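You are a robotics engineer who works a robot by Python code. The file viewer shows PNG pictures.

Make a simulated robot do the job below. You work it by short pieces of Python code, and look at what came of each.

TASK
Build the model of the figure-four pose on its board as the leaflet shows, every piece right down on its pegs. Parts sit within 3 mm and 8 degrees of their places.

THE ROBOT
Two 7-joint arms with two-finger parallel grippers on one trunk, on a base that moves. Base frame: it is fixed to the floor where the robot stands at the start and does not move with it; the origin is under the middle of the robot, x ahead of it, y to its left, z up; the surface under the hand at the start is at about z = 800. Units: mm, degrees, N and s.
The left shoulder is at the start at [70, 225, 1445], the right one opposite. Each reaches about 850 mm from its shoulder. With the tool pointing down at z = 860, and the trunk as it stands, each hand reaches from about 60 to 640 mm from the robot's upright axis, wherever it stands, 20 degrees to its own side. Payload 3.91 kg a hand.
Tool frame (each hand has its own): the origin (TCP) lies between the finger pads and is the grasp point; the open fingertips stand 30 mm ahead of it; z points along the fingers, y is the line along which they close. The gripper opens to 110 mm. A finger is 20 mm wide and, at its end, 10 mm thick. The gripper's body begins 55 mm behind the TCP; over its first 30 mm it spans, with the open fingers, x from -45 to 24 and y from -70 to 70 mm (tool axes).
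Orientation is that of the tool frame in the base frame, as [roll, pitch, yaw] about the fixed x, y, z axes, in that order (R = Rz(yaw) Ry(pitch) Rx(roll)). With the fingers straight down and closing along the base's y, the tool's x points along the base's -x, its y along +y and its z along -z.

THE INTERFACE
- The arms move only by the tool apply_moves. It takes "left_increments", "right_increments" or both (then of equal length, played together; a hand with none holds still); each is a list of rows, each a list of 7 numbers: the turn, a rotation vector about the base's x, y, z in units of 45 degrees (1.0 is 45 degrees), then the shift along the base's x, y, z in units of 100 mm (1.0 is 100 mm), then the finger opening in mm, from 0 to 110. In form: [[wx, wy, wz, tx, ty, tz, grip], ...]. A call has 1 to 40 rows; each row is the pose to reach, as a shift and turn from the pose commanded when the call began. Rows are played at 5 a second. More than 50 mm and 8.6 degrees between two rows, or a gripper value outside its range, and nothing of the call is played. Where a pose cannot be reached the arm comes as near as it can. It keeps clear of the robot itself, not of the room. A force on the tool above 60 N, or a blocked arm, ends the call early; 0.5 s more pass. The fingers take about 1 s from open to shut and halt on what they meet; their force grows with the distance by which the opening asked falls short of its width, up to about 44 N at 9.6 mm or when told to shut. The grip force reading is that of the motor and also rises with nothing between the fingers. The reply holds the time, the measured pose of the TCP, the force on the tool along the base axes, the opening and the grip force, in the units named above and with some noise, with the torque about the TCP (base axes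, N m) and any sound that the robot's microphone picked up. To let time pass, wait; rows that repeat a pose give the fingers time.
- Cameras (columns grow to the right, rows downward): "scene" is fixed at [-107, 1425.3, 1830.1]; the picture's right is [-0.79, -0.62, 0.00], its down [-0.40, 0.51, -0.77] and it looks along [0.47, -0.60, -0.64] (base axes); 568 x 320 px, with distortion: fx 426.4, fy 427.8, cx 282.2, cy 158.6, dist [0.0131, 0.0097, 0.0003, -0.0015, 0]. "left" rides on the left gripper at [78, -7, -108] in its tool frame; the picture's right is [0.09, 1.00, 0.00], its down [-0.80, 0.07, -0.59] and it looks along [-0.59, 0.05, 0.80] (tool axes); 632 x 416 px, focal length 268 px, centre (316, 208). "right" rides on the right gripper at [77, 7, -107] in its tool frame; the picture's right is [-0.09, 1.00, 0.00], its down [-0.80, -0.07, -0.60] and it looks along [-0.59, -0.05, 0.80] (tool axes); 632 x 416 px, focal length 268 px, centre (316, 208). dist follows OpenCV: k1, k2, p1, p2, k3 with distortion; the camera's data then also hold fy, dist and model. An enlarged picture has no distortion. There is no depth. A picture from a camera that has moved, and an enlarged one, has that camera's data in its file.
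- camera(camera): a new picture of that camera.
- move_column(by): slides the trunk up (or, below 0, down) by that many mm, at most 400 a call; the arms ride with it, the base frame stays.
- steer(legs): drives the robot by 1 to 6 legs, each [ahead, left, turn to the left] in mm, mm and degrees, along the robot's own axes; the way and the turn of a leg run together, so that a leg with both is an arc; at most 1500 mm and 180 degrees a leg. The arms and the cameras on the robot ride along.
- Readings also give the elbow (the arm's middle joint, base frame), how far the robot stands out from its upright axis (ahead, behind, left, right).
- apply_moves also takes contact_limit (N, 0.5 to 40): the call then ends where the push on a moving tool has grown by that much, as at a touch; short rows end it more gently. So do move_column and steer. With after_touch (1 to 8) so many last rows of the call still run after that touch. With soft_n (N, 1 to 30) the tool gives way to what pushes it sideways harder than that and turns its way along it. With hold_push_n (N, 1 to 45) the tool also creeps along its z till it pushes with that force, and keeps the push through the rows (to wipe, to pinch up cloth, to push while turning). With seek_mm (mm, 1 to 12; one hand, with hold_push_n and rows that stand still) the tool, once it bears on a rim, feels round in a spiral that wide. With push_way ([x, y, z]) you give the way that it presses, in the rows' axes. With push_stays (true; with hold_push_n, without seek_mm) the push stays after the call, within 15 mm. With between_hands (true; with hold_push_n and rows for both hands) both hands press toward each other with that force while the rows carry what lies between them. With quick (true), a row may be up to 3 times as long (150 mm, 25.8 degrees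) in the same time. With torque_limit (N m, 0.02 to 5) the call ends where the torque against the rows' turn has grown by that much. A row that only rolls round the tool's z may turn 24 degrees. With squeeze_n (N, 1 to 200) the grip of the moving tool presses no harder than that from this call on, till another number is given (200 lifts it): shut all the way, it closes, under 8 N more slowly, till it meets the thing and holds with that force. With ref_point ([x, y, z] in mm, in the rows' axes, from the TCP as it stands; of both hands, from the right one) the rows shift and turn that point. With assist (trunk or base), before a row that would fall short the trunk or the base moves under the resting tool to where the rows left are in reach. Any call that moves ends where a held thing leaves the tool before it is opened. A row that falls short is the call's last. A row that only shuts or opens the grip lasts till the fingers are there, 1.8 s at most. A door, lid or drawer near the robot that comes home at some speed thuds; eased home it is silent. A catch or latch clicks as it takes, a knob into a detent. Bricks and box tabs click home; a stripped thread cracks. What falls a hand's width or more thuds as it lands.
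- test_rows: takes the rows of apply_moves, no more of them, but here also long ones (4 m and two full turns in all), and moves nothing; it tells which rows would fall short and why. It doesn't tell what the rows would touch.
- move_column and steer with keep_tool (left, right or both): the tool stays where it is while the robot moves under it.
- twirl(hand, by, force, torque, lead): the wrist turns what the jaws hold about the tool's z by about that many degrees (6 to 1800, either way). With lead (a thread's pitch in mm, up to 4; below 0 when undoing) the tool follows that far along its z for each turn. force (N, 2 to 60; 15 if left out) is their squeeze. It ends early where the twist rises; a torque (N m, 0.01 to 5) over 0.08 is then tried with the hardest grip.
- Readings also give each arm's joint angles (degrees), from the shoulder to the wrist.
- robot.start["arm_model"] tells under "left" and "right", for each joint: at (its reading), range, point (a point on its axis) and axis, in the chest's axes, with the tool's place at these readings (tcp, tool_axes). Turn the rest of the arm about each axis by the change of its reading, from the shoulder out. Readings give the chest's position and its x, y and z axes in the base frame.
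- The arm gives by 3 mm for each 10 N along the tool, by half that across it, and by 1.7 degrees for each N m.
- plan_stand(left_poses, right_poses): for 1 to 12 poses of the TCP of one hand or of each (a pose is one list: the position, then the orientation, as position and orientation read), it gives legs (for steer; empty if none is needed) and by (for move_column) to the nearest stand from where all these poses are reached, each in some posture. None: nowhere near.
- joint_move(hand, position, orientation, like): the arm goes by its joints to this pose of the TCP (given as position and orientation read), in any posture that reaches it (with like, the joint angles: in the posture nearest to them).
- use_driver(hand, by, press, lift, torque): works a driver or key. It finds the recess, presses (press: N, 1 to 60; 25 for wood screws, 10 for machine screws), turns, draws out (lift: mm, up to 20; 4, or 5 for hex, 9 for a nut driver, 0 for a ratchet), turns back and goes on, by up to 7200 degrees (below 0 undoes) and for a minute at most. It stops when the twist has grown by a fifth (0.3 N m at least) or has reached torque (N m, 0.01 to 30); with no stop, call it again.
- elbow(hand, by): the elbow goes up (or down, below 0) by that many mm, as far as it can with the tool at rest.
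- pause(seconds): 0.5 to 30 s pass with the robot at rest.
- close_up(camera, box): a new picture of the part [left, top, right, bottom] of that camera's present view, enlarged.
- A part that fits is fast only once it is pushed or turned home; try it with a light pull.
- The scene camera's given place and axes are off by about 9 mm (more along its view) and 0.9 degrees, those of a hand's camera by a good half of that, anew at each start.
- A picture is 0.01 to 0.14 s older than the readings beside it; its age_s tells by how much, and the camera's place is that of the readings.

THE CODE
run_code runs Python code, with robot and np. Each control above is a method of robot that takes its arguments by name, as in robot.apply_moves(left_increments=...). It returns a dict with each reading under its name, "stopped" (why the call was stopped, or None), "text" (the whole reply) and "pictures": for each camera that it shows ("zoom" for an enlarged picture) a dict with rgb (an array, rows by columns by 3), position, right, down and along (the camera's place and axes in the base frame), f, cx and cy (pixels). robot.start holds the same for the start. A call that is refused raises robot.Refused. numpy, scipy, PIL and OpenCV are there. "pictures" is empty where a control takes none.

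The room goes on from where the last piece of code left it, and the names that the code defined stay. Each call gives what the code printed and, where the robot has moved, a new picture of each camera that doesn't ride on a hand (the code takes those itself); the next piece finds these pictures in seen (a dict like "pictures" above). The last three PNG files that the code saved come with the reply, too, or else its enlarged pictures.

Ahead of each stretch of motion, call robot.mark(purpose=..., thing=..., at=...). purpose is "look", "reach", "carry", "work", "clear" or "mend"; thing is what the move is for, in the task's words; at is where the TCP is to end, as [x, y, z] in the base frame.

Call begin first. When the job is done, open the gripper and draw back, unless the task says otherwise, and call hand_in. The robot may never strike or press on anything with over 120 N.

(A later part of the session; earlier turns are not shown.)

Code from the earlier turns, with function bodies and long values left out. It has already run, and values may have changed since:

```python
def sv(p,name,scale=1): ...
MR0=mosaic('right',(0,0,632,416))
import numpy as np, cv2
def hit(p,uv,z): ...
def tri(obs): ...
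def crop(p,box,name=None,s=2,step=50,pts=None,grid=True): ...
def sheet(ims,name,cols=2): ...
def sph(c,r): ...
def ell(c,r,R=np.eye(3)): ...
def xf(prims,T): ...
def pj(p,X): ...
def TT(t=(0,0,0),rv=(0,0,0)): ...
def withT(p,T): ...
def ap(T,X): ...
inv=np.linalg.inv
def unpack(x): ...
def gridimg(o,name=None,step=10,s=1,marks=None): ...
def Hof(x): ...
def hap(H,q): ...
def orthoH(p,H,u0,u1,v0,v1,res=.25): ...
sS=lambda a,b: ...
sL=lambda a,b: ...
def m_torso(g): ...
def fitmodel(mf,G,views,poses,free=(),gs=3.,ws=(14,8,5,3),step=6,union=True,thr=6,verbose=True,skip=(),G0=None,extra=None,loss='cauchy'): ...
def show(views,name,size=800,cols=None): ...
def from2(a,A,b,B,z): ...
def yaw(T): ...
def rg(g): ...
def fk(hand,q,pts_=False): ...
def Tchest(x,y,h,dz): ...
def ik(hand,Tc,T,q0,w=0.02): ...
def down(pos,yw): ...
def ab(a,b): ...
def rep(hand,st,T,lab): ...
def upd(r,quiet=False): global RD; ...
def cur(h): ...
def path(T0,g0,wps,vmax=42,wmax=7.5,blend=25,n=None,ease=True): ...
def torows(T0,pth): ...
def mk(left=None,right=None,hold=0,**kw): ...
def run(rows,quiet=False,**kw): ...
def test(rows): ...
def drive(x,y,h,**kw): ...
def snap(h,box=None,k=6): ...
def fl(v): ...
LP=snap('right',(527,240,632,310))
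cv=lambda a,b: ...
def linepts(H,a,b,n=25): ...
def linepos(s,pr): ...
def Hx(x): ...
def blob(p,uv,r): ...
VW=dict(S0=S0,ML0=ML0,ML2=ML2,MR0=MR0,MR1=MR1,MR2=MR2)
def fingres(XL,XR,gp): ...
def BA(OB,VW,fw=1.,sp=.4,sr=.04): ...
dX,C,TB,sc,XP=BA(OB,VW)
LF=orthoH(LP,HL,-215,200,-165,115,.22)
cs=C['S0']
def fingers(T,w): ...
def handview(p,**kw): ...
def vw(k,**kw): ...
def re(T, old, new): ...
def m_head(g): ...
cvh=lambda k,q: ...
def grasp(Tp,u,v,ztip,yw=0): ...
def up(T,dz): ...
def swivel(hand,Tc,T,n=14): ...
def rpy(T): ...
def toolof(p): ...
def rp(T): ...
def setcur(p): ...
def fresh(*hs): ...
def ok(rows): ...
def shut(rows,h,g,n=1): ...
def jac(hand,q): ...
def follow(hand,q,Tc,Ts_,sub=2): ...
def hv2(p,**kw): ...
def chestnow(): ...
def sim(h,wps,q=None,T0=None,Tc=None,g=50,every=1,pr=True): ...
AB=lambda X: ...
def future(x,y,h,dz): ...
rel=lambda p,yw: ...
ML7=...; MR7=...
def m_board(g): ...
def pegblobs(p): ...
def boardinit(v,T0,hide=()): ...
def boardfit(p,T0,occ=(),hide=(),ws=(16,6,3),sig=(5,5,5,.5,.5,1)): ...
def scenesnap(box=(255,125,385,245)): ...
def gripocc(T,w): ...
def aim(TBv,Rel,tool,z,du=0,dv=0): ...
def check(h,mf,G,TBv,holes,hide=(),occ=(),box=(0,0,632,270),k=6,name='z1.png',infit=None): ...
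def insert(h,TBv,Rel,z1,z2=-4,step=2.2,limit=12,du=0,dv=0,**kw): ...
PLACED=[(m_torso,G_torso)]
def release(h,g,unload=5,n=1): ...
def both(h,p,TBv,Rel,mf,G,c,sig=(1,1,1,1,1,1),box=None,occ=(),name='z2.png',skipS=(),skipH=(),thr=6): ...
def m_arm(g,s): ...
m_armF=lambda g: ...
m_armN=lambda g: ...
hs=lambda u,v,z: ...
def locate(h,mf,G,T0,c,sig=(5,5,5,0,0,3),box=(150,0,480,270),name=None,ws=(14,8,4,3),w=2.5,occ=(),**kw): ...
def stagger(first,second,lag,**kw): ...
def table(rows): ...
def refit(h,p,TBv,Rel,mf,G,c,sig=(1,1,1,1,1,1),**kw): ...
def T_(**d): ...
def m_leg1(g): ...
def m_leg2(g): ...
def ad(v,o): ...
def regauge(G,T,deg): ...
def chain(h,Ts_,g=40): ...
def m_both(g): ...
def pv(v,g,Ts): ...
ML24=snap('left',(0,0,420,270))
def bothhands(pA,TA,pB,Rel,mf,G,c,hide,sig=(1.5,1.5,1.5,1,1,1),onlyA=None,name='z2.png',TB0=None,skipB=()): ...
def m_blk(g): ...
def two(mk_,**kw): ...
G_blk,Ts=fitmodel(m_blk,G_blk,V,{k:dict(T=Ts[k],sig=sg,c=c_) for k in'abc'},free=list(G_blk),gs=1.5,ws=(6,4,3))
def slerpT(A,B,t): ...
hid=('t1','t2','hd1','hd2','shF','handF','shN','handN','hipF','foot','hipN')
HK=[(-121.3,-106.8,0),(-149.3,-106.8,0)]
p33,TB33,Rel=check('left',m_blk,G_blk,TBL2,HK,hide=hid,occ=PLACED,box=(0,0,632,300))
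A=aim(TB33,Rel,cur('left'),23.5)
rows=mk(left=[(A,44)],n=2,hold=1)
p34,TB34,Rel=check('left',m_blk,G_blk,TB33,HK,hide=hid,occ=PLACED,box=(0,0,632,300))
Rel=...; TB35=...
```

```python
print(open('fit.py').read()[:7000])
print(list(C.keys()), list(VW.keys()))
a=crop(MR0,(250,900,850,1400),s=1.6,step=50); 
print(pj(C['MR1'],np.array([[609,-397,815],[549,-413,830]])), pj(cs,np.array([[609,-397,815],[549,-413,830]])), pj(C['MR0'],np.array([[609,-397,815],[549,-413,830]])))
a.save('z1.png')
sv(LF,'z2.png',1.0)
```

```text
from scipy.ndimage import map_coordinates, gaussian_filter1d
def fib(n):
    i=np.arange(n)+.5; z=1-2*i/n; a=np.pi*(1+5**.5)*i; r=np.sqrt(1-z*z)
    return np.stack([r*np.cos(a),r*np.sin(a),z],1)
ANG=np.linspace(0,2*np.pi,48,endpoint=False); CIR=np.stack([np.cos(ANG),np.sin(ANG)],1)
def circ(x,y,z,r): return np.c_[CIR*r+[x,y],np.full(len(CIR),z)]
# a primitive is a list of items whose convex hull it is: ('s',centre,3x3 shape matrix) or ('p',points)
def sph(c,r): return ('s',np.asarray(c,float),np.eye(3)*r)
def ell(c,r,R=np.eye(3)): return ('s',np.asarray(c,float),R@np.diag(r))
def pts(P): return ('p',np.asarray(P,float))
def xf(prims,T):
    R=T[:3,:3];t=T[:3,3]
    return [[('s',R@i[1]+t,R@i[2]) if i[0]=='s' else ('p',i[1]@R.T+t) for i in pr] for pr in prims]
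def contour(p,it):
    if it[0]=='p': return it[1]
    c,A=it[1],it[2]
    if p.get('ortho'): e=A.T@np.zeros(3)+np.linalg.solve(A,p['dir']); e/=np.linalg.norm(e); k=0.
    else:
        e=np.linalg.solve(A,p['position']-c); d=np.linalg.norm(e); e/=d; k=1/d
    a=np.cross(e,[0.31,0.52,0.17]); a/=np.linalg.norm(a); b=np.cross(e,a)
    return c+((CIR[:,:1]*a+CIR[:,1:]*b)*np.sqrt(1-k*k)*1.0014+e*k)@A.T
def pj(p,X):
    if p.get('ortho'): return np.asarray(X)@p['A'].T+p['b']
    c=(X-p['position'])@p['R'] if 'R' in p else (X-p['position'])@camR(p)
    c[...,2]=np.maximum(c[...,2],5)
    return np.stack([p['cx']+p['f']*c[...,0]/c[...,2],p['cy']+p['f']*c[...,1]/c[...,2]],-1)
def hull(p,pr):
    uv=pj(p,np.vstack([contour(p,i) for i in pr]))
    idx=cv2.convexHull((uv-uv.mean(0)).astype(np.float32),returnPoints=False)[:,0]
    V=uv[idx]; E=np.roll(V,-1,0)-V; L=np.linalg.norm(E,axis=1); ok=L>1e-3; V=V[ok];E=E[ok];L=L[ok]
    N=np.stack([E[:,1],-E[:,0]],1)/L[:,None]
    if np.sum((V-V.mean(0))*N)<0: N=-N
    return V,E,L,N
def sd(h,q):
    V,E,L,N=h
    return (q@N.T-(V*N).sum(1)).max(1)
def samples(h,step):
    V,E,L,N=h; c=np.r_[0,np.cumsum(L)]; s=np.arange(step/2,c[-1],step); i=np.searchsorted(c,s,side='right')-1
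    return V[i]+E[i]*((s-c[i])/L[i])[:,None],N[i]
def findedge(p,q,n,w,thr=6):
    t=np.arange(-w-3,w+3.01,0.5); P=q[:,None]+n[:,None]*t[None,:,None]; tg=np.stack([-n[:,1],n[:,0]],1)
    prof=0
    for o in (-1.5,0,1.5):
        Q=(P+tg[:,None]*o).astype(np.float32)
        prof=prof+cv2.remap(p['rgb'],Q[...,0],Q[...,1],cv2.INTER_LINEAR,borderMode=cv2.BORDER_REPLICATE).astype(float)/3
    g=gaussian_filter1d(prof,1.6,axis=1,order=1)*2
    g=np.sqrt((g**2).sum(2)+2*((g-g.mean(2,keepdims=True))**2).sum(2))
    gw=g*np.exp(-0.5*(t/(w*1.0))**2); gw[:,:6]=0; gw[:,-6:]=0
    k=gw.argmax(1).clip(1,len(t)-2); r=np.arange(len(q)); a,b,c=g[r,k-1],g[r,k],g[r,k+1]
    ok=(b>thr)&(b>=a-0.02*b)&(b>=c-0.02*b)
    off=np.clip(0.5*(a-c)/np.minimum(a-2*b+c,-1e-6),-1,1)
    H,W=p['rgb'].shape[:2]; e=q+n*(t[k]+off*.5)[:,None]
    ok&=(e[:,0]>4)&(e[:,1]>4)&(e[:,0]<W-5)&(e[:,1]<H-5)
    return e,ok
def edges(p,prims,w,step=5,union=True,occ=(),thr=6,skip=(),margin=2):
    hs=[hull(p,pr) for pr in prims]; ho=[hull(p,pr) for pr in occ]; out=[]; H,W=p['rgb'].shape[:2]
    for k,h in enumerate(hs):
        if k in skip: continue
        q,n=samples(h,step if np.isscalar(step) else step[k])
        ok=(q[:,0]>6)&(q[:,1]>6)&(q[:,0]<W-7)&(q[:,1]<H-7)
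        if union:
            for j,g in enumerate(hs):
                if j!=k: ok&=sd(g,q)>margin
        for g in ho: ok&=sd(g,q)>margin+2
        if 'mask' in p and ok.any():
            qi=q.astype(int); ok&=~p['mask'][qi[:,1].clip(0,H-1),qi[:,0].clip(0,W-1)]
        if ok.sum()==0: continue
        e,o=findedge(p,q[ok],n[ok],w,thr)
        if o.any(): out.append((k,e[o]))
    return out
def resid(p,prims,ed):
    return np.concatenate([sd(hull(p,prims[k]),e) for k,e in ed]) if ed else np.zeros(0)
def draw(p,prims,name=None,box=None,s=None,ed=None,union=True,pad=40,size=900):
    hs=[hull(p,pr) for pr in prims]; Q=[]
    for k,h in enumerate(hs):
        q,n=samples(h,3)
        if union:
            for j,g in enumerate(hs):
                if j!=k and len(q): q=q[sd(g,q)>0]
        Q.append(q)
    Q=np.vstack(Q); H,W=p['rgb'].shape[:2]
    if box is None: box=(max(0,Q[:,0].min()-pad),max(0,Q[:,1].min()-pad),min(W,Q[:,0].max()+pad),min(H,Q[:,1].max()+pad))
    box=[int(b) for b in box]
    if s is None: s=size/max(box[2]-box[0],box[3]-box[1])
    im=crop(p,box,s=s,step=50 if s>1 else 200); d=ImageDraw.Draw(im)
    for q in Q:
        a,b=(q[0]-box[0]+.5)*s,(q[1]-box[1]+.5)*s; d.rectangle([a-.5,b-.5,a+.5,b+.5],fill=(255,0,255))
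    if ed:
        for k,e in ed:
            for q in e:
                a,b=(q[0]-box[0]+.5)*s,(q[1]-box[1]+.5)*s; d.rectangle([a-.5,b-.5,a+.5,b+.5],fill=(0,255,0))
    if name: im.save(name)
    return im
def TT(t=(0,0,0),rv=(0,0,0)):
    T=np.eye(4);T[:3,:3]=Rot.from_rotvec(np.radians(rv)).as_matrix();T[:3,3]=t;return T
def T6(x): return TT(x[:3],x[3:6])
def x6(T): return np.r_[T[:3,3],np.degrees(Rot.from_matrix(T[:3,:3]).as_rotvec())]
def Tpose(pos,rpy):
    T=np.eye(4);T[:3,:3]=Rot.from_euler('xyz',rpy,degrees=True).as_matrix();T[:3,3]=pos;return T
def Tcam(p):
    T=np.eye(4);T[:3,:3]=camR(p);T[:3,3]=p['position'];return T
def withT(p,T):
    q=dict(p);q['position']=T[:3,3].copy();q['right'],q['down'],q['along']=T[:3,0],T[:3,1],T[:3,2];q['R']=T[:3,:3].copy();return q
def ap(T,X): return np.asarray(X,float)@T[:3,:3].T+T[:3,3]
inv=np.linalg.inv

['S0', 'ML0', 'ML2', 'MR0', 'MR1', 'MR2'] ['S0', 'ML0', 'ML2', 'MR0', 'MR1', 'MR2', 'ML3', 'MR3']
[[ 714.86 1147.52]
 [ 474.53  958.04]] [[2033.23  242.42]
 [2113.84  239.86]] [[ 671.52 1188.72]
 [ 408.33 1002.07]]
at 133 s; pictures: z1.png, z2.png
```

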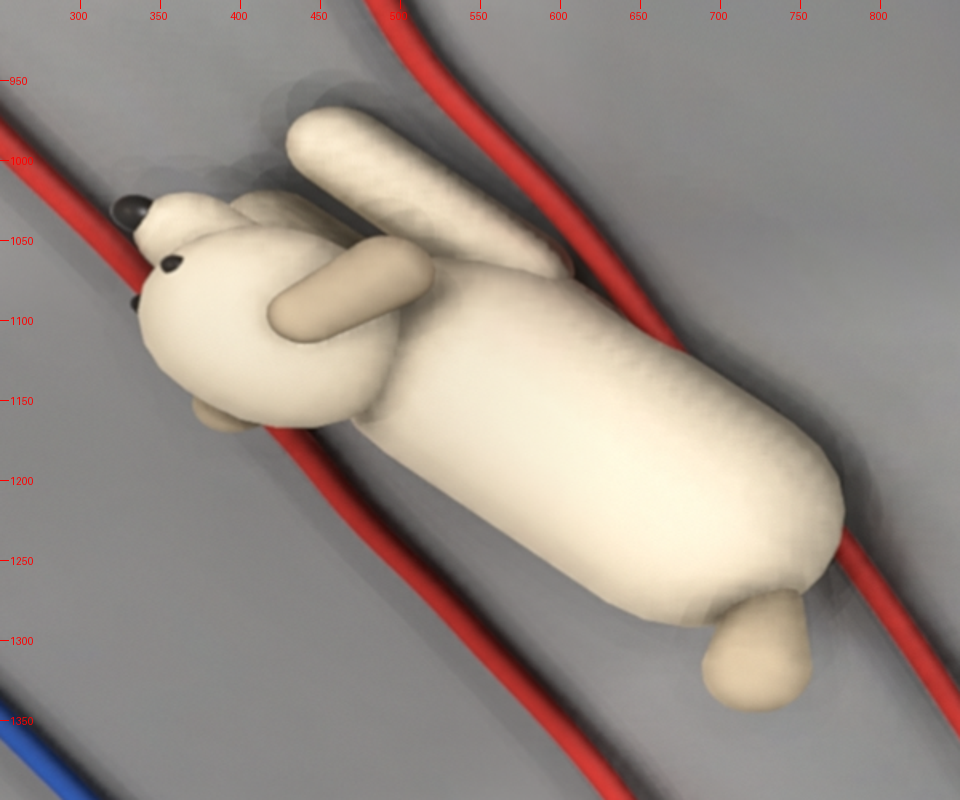

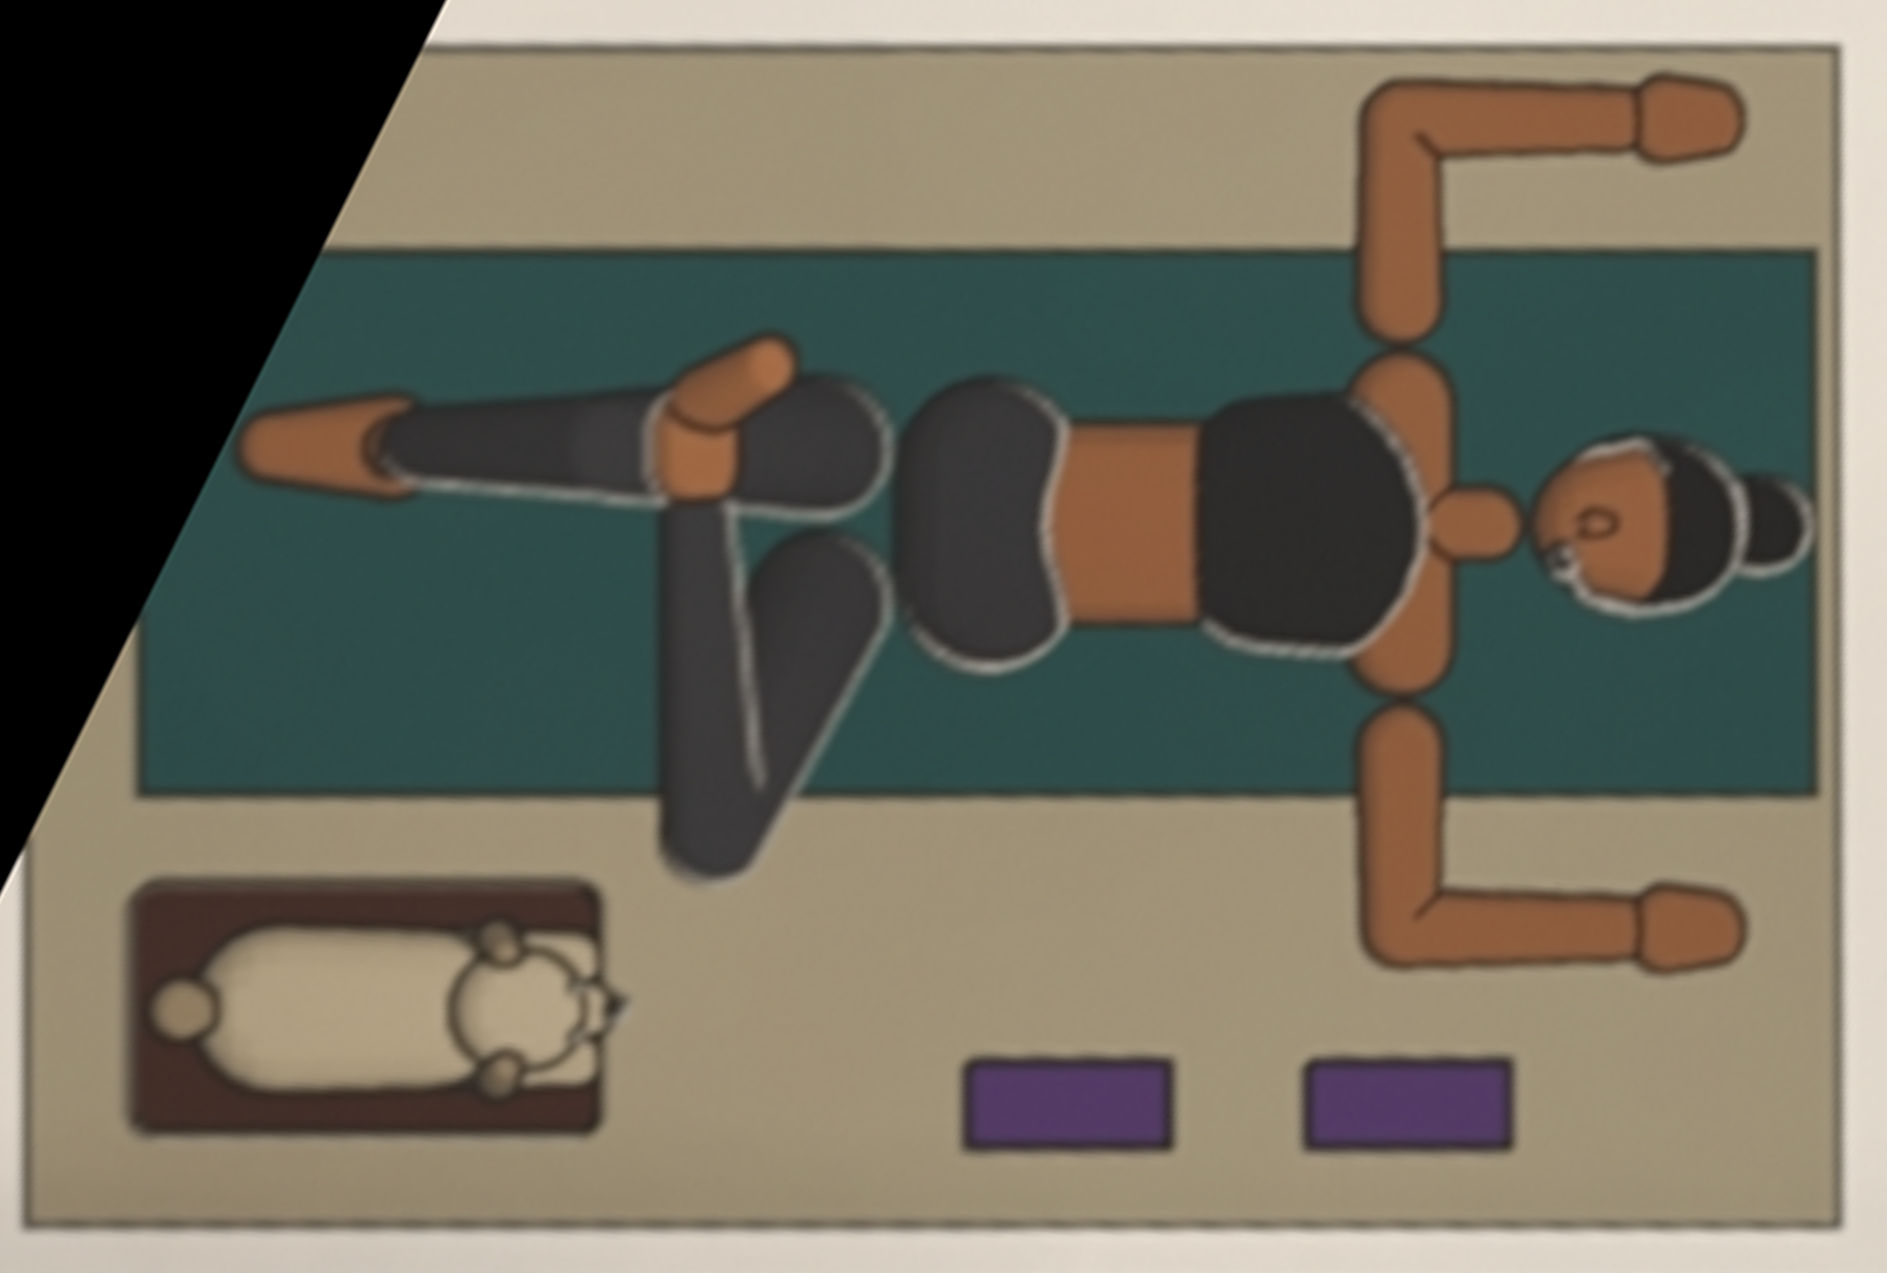

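```python
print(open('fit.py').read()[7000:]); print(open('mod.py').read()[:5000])
print({k:v for k,v in LF.items() if k!='rgb'})
a=crop(C['MR1'],(300,850,900,1350),s=1.5,step=50); b=crop(cs,(1980,180,2170,300),s=4.7,step=20)
sheet([a,b],'z1.png')
```

```text
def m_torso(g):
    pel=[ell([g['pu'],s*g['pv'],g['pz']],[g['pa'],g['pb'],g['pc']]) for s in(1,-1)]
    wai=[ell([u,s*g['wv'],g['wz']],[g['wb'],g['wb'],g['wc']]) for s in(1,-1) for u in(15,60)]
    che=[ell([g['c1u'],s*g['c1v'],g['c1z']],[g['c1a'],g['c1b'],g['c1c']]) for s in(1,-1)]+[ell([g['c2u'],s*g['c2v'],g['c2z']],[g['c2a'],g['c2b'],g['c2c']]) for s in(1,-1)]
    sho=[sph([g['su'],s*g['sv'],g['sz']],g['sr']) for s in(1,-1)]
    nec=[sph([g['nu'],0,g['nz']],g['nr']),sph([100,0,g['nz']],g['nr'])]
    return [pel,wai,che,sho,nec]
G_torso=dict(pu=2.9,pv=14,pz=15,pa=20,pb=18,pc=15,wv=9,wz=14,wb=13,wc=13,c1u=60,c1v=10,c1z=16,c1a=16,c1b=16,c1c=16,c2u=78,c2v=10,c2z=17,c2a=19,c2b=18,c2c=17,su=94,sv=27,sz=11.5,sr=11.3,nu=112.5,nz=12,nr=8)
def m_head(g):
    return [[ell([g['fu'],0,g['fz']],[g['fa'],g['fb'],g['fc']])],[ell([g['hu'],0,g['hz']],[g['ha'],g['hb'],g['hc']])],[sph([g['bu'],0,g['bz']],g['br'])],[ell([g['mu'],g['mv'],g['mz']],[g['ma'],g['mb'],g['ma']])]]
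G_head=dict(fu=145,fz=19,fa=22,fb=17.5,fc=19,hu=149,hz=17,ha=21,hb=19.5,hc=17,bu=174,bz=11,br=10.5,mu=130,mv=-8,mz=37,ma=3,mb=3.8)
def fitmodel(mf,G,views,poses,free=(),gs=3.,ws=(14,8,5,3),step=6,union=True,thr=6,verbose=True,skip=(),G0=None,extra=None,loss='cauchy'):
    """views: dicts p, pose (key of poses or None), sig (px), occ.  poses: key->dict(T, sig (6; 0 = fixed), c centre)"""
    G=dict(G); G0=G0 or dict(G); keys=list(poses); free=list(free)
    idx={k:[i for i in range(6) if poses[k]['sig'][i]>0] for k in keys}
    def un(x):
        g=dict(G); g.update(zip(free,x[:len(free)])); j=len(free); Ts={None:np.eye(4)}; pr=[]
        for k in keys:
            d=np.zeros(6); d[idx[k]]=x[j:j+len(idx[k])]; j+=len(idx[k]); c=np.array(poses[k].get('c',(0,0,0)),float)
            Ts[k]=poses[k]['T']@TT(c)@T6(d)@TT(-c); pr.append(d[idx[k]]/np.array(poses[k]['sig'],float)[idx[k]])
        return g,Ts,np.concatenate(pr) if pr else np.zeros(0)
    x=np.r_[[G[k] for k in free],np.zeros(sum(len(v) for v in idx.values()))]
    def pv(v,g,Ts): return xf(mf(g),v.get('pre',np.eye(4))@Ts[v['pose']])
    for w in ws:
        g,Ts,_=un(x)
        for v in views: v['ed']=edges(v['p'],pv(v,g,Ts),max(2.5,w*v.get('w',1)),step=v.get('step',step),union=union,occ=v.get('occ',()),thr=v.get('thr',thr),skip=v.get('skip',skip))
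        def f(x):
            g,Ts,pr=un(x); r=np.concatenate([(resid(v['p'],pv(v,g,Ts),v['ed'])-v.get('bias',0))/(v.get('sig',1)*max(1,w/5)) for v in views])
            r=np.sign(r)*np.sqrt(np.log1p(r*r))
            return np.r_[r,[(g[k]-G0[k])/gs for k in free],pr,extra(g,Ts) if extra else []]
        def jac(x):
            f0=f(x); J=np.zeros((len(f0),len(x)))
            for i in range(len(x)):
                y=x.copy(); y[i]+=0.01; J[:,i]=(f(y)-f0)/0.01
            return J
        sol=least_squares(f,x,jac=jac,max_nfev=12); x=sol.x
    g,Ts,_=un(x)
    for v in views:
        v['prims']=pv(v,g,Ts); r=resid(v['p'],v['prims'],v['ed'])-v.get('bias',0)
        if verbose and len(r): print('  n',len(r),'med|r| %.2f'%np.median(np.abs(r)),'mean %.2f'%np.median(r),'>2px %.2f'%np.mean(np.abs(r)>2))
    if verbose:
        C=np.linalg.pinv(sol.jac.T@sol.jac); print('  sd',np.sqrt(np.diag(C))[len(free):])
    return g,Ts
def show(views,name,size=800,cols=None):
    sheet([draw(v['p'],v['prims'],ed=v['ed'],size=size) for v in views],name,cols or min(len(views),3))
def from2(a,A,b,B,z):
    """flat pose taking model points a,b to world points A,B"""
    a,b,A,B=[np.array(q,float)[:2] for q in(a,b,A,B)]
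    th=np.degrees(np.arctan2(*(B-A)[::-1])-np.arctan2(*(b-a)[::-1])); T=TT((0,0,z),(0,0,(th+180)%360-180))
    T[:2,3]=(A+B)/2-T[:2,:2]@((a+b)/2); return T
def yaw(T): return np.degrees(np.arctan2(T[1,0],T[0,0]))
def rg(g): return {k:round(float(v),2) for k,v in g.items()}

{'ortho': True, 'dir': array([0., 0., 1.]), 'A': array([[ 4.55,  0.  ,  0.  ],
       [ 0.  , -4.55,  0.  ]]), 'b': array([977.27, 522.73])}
at 133 s; pictures: z1.png
```

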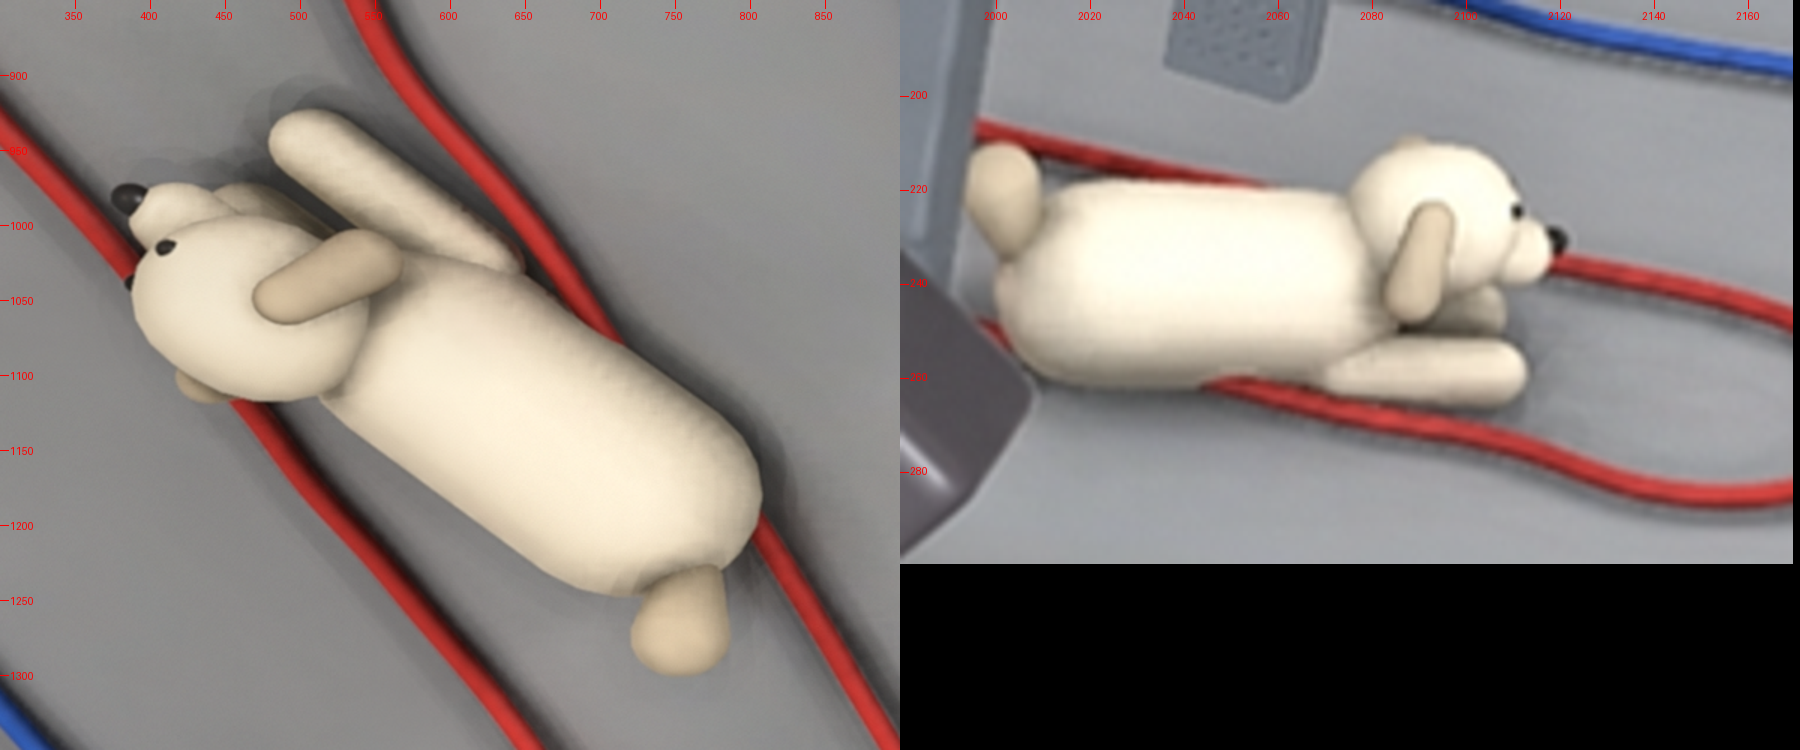

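```python
def s2(x,y): return (1980+(x-900)/4.7,180+y/4.7)
def m1(x,y): return (300+x/1.5,850+y/1.5)
F={'tail':((1003,180),(680,627)),'head':((1437,215),(250,308)),'nose':((1555,240),(128,198)),'paw':((1495,372),(308,147)),'earlow':((1412,295),(367,262)),'eartop':((1433,222),(283,297)),'eye':((1517,211),(165,247))}
X={}
for k,(a,b) in F.items():
    X[k],e=tri([(cs,s2(*a)),(C['MR1'],m1(*b))]); print(k,X[k],np.round(e,2))
T0=from2((-174.1,-106.8),X['tail'],(-79.2,-106.8),X['nose'],787.5); print(rp(T0))
for k in X: print(k,ap(inv(T0),X[k]))
```

```text
tail [ 636.04 -390.61  830.45] [0.45 0.45]
head [ 574.76 -432.94  826.21] [0.17 0.17]
nose [ 557.87 -446.04  821.31] [0.06 0.06]
paw [ 559.6  -434.04  800.33] [0.29 0.29]
earlow [ 571.08 -417.74  818.5 ] [0.49 0.49]
eartop [ 571.14 -422.38  830.31] [0. 0.]
eye [ 562.18 -436.38  829.56] [0.19 0.19]
[ 555.41 -578.7   787.5     0.      0.   -144.66]
tail [-174.56 -106.8    42.95]
head [-100.09 -107.72   38.71]
nose [ -78.74 -106.8    33.81]
paw [ -87.09 -115.58   12.83]
earlow [-105.88 -122.25   31.  ]
eartop [-103.25 -118.43   42.81]
eye [ -87.84 -112.18   42.06]
at 133 s; pictures: none, as the robot has not moved
```

```python
src='''
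VD=-106.8
def m_dog(g):
    body=[ell([g['b1u'],VD,g['b1z']],[g['b1a'],g['b1b'],g['b1c']]),ell([g['b2u'],VD,g['b2z']],[g['b2a'],g['b2b'],g['b2c']])]
    head=[ell([g['hu'],VD,g['hz']],[g['ha'],g['hb'],g['hc']])]
    tail=[sph([g['tu'],VD,g['tz']],g['tr']),sph([g['t2u'],VD,g['t2z']],g['t2r'])]
    sn=[sph([g['su'],VD,g['sz']],g['sr']),sph([g['su']-8,VD,g['sz']+.5],g['sr2'])]
    no=[sph([g['nu'],VD,g['nz']],g['nr'])]
    paws=[[sph([g['pu'],VD+s*g['pv'],g['pz']],g['pr']),sph([g['p2u'],VD+s*g['p2v'],g['pz']],g['pr'])] for s in(1,-1)]
    ears=[[sph([g['e1u'],VD+s*g['e1v'],g['e1z']],g['e1r']),sph([g['e2u'],VD+s*g['e2v'],g['e2z']],g['e2r'])] for s in(1,-1)]
    return [body,head,tail,sn,no]+paws+ears
'''
exec(src); open('dog.py','w').write(src)
G_dog=dict(b1u=-153.5,b1z=25,b1a=18,b1b=18,b1c=15,b2u=-118,b2z=25,b2a=17,b2b=17,b2c=15,hu=-101,hz=41,ha=14.5,hb=13.5,hc=13.5,tu=-174.1,tz=44,tr=6.8,t2u=-169,t2z=34,t2r=4,su=-85.5,sz=35,sr=6,sr2=6.5,nu=-79.3,nz=36,nr=2.6,pu=-88.5,pv=11,pz=15.3,pr=5.4,p2u=-118,p2v=11.5,e1u=-103.5,e1v=12.5,e1z=45,e1r=4,e2u=-106,e2v=15.5,e2z=33,e2r=4.8)
Td=T0@TT((0,0,-1.5))
Vd=[dict(p=LF,pose=None,step=6,sig=1.5,w=.6,bias=0),dict(p=cs,pose='a',step=2,sig=.35,w=.3),dict(p=C['MR1'],pose='a',step=6,w=1.2),dict(p=C['MR0'],pose='a',step=6,w=1.2)]
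for v in Vd: v['prims']=xf(m_dog(G_dog),Td if v['pose'] else np.eye(4)); v['ed']=None
show(Vd,'z1.png',size=750,cols=2)
```

```text
at 133 s; pictures: z1.png
```

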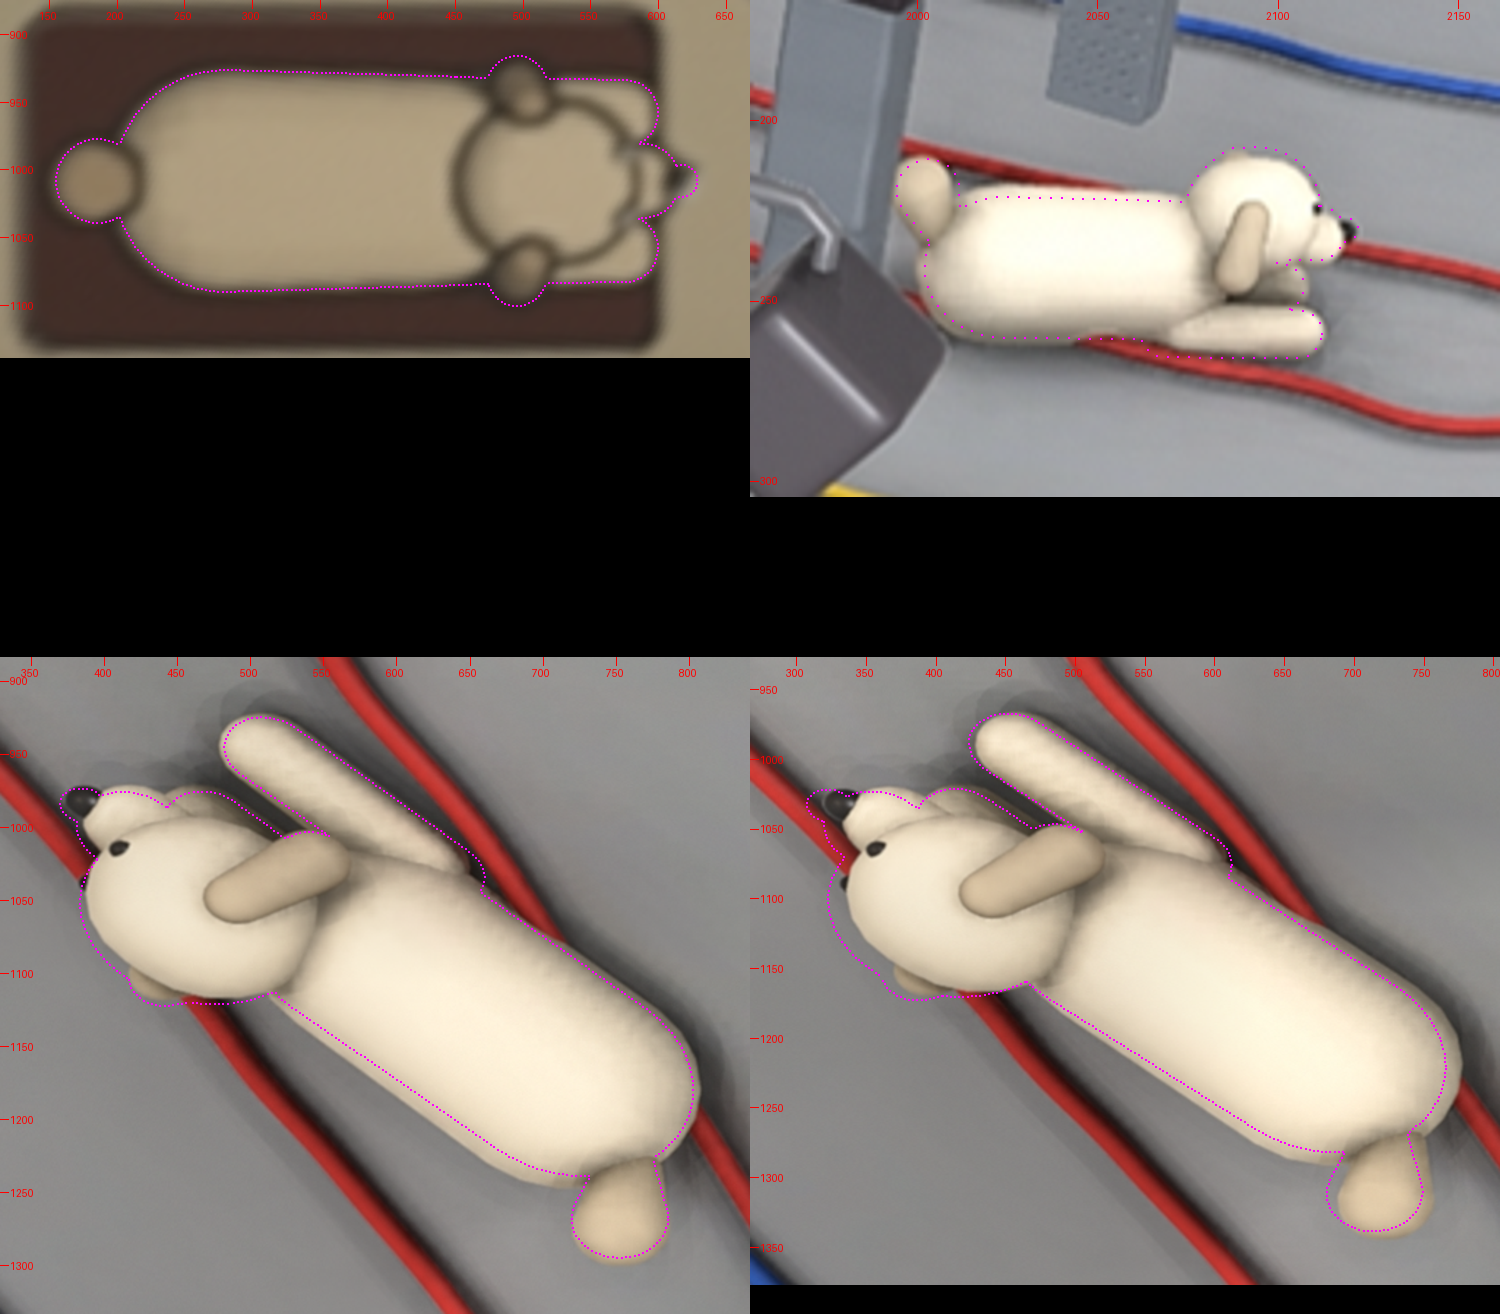

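```python
G_dog.update(b1c=18,b2c=17,b1z=27,b2z=26,hz=39.5)
Vd=[dict(p=LF,pose=None,step=6,sig=1.5,w=.5,bias=-1.5),dict(p=cs,pose='a',step=2,sig=.3,w=.3),dict(p=C['MR1'],pose='a',step=6,w=1.),dict(p=C['MR0'],pose='b',step=6,w=1.)]
cD=(-135,VD,25)
free=[k for k in G_dog if k not in('pz',)]
Gd,Ts=fitmodel(m_dog,G_dog,Vd,dict(a=dict(T=Td,sig=(4,4,4,4,4,4),c=cD),b=dict(T=Td,sig=(4,4,4,4,4,4),c=cD)),free=free,gs=2,ws=(12,8,5,3))
print(rg(Gd)); print(rp(Ts['a']),rp(Ts['b']),ap(Ts['a'],(-135,VD,10)))
show(Vd,'z1.png',size=750,cols=2)
```

```text
n 6 med|r| 0.55 mean 0.55 >2px 0.17
  n 136 med|r| 0.19 mean -0.05 >2px 0.00
  n 217 med|r| 0.21 mean 0.00 >2px 0.01
  n 223 med|r| 0.20 mean 0.05 >2px 0.00
  sd [0.24 0.14 0.32 0.5  0.47 0.19 0.24 0.35 0.43 0.51 0.52 0.28]
{'b1u': -153.47, 'b1z': 23.34, 'b1a': 19.04, 'b1b': 19.56, 'b1c': 17.73, 'b2u': -119.82, 'b2z': 24.29, 'b2a': 16.97, 'b2b': 19.24, 'b2c': 15.46, 'hu': -100.36, 'hz': 38.43, 'ha': 14.54, 'hb': 14.11, 'hc': 11.46, 'tu': -175.04, 'tz': 40.91, 'tr': 6.89, 't2u': -170.43, 't2z': 31.84, 't2r': 4.95, 'su': -85.02, 'sz': 32.26, 'sr': 5.95, 'sr2': 6.68, 'nu': -80.47, 'nz': 35.04, 'nr': 3.8, 'pu': -88.25, 'pv': 11.95, 'pz': 15.3, 'pr': 5.81, 'p2u': -117.76, 'p2v': 10.48, 'e1u': -102.98, 'e1v': 11.7, 'e1z': 43.61, 'e1r': 3.88, 'e2u': -105.02, 'e2v': 16.23, 'e2z': 31.48, 'e2r': 5.26}
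[ 548.38 -575.19  778.52   -4.92   -0.06 -146.87] [ 548.88 -574.67  778.14   -4.69   -0.18 -147.03] [ 603.77 -413.    797.51]
at 133 s; pictures: z1.png
```

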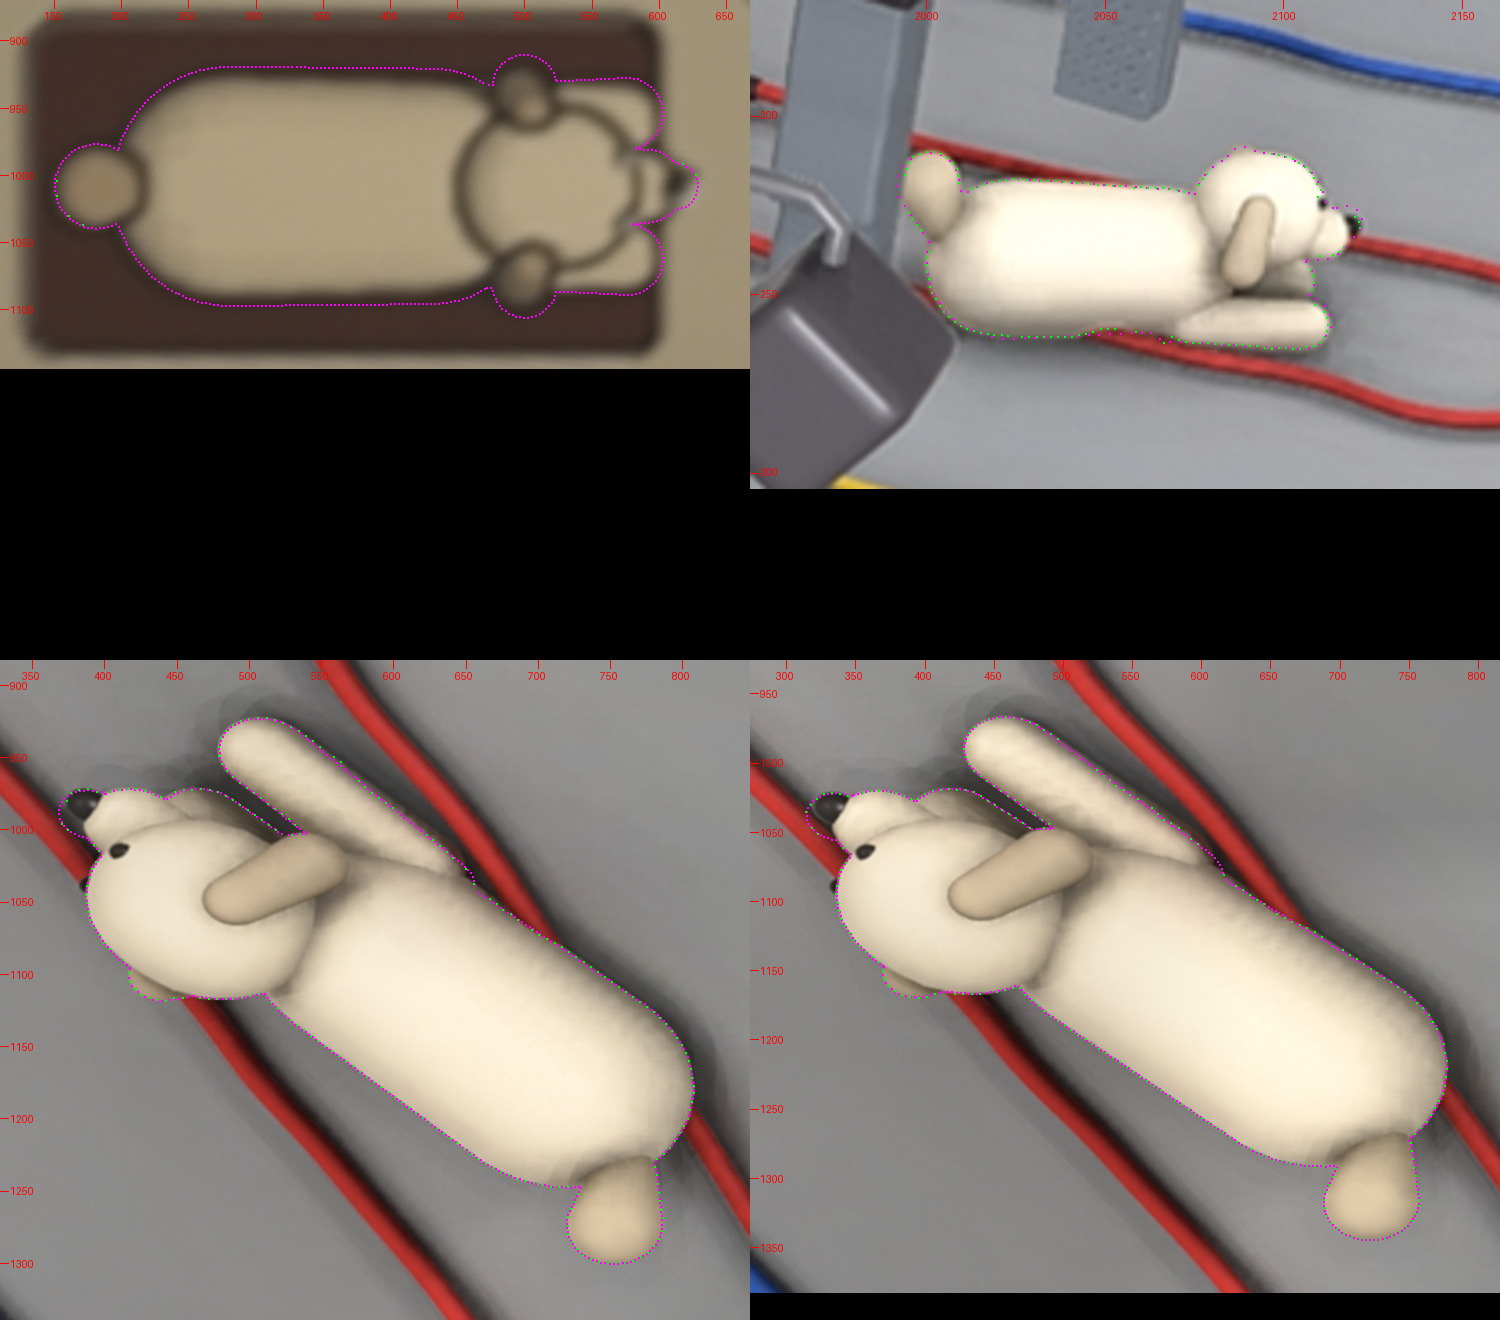

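```python
Td0=Ts['a']; Gd0=Gd
print(ab(0,0),ab(1,0),ab(0,1))
def toab(xy): 
    o=np.array(ab(0,0)); M=np.array([np.array(ab(1,0))-o,np.array(ab(0,1))-o]); return M@(np.array(xy[:2])-o)
SA=scenesnap((255,75,345,135)); SB=scenesnap((205,185,295,245))
cA=handview(MR7)['p']; cB=handview(ML7)['p']; cB2=handview(ML24)['p']
def around(p,X,r,s): 
    q=pj(p,np.array([X],float))[0]; return crop(p,(q[0]-r,q[1]-r,q[0]+r,q[1]+r),s=s,step=50)
sheet([around(SA,(893,139,812),100,3),around(cA,(893,139,812),250,1.2),around(cs,(893,139,812),100,3),around(SB,(576,733,812),100,3),around(cB,(576,733,812),300,1),around(cB2,(576,733,812),300,1)],'z1.png',3)
```

```text
[230. 920.] [230.99 920.15] [229.85 920.99]
at 133 s; pictures: z1.png
```

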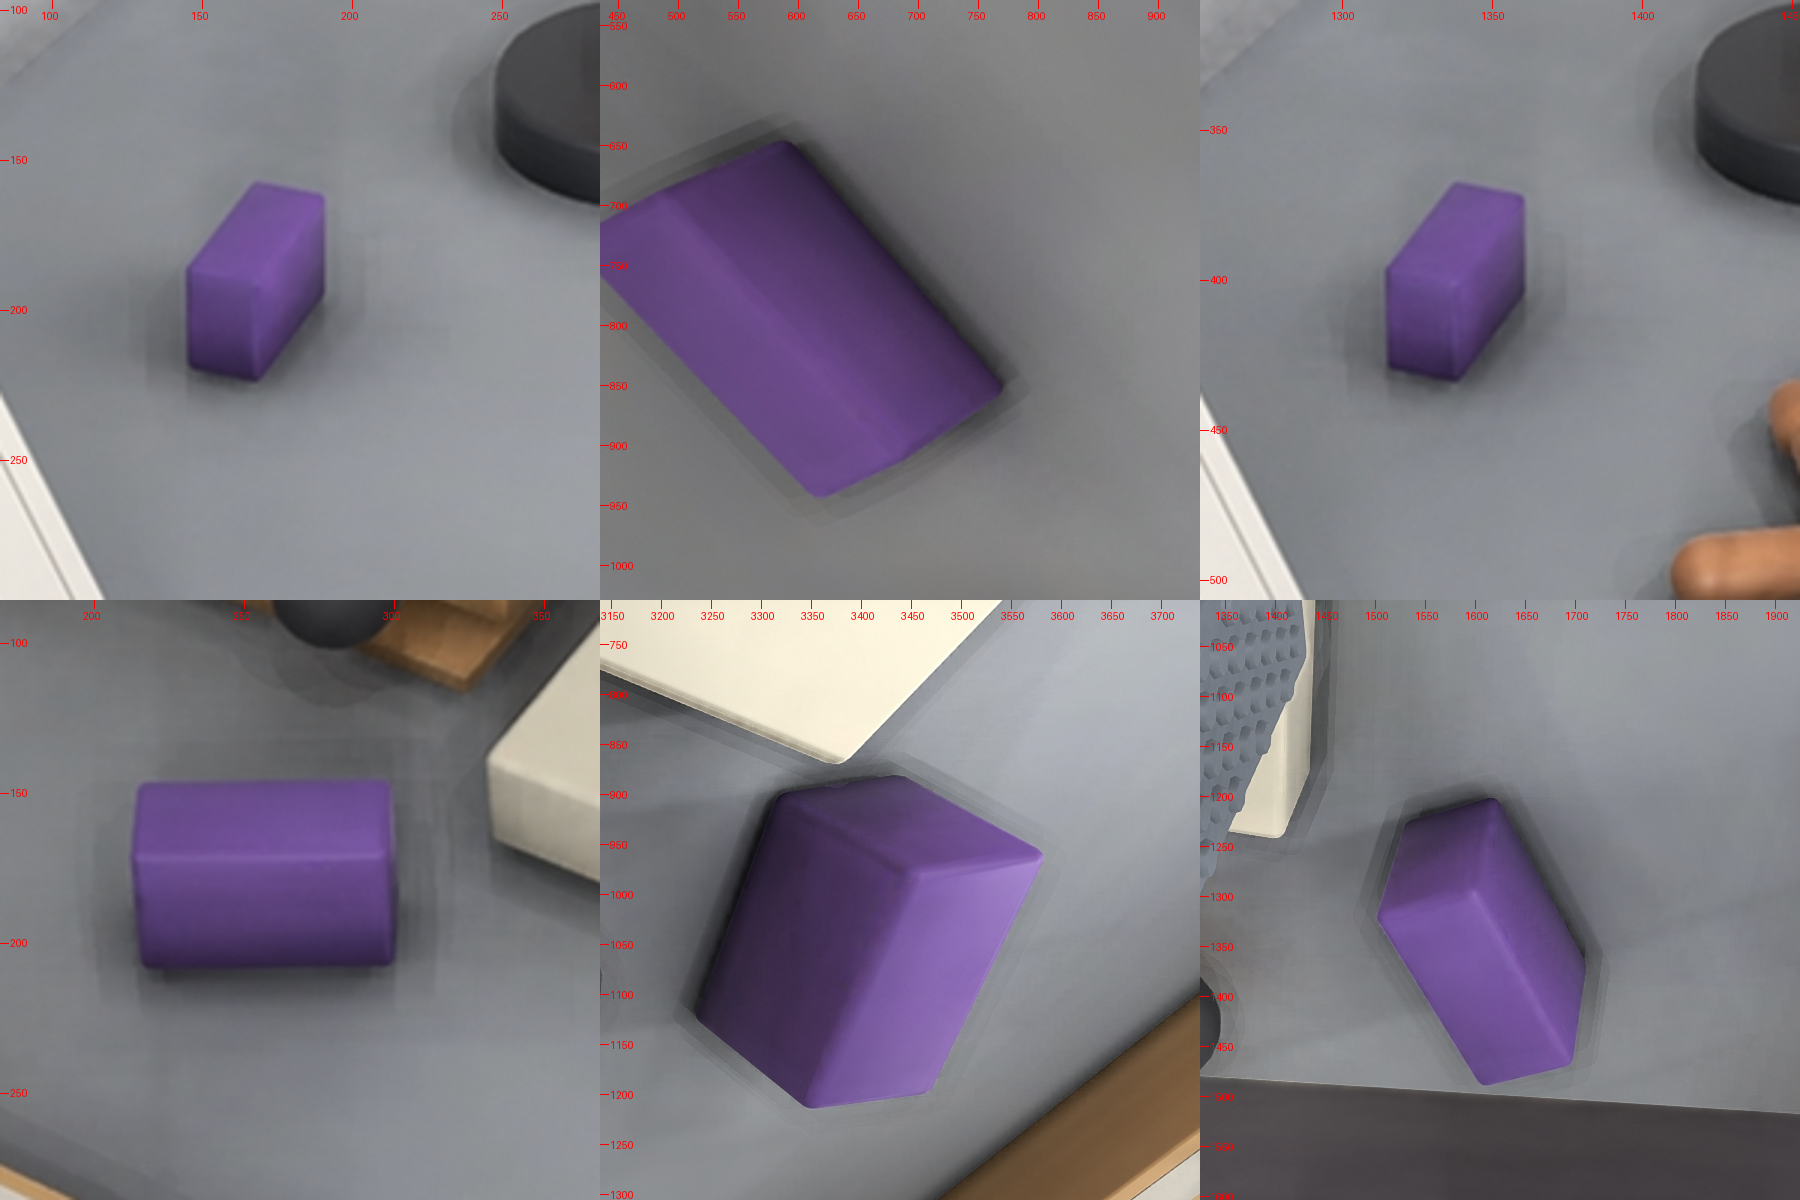

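```python
src='''
def m_box(g):
    r=g['r']
    return [[sph([i*(g['a']-r),j*(g['b']-r),z],r) for i in(1,-1) for j in(1,-1) for z in(r,g['h']-r)]]
'''
exec(src); open('dog.py','a').write(src)
G_box=dict(a=22.7,b=10,h=30,r=1.5)
def px(p,X,r,s,xy): 
    q=pj(p,np.array([X],float))[0]; return (int(q[0]-r)+xy[0]/s,int(q[1]-r)+xy[1]/s)
topA=[hit(SA,px(SA,(893,139,812),100,3,xy),827.5) for xy in[(188,268),(256,183),(324,195),(260,287)]]
topB=[hit(SB,px(SB,(576,733,812),100,3,xy),827.5) for xy in[(142,183),(390,180),(392,255),(135,258)]]
print(np.round(topA,1),np.round(topB,1))
TA0=from2((-22,0),(topA[0]+topA[3])/2,(22,0),(topA[1]+topA[2])/2,797.5); TB0_=from2((-22,0),(topB[0]+topB[3])/2,(22,0),(topB[1]+topB[2])/2,797.5)
print(rp(TA0),rp(TB0_))
Vb=[dict(p=SA,pose='A',step=2,sig=.3,w=.3),dict(p=SB,pose='B',step=2,sig=.3,w=.3),dict(p=cA,pose='A2',step=8,w=2),dict(p=cB,pose='B2',step=8,w=2.5),dict(p=cB2,pose='B3',step=8,w=2)]
sg=(5,5,1,0,0,4)
G_box,Ts=fitmodel(m_box,G_box,Vb,dict(A=dict(T=TA0,sig=sg),B=dict(T=TB0_,sig=sg),A2=dict(T=TA0,sig=sg),B2=dict(T=TB0_,sig=sg),B3=dict(T=TB0_,sig=sg)),free=list(G_box),gs=1,ws=(20,12,6,3))
print(rg(G_box)); [print(k,rp(T)) for k,T in Ts.items() if k]; show(Vb,'z1.png',size=550)
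```

```text
[[908.9 164.3 827.5]
 [920.8 122.3 827.5]
 [903.8 116.5 827.5]
 [889.5 160.4 827.5]] [[607.3 739.6 827.5]
 [572.6 711.6 827.5]
 [560.  725.5 827.5]
 [595.6 754.2 827.5]]
[905.75 140.86 797.5    0.     0.   -73.03] [ 583.86  732.73  797.5     0.      0.   -141.07]
  n 93 med|r| 0.07 mean 0.05 >2px 0.00
  n 138 med|r| 0.10 mean -0.05 >2px 0.00
  n 118 med|r| 0.16 mean -0.10 >2px 0.01
  n 131 med|r| 0.69 mean 0.09 >2px 0.08
  n 93 med|r| 0.33 mean -0.02 >2px 0.04
  sd [1.28 0.5  0.84 0.15 0.09 0.8  0.83 0.13 0.03 0.33 0.37 0.14 0.21 0.27 0.28 0.15 0.28 0.18 0.35 0.13]
{'a': 23.02, 'b': 10.04, 'h': 30.88, 'r': 2.95}
A [906.77 140.68 797.97   0.     0.   -74.15]
B [ 584.95  732.84  797.66    0.      0.   -141.1 ]
A2 [910.57 140.36 796.66   0.     0.   -73.63]
B2 [ 584.7   728.56  800.59    0.      0.   -140.95]
B3 [ 585.19  733.13  798.32    0.      0.   -140.7 ]
at 133 s; pictures: z1.png
```

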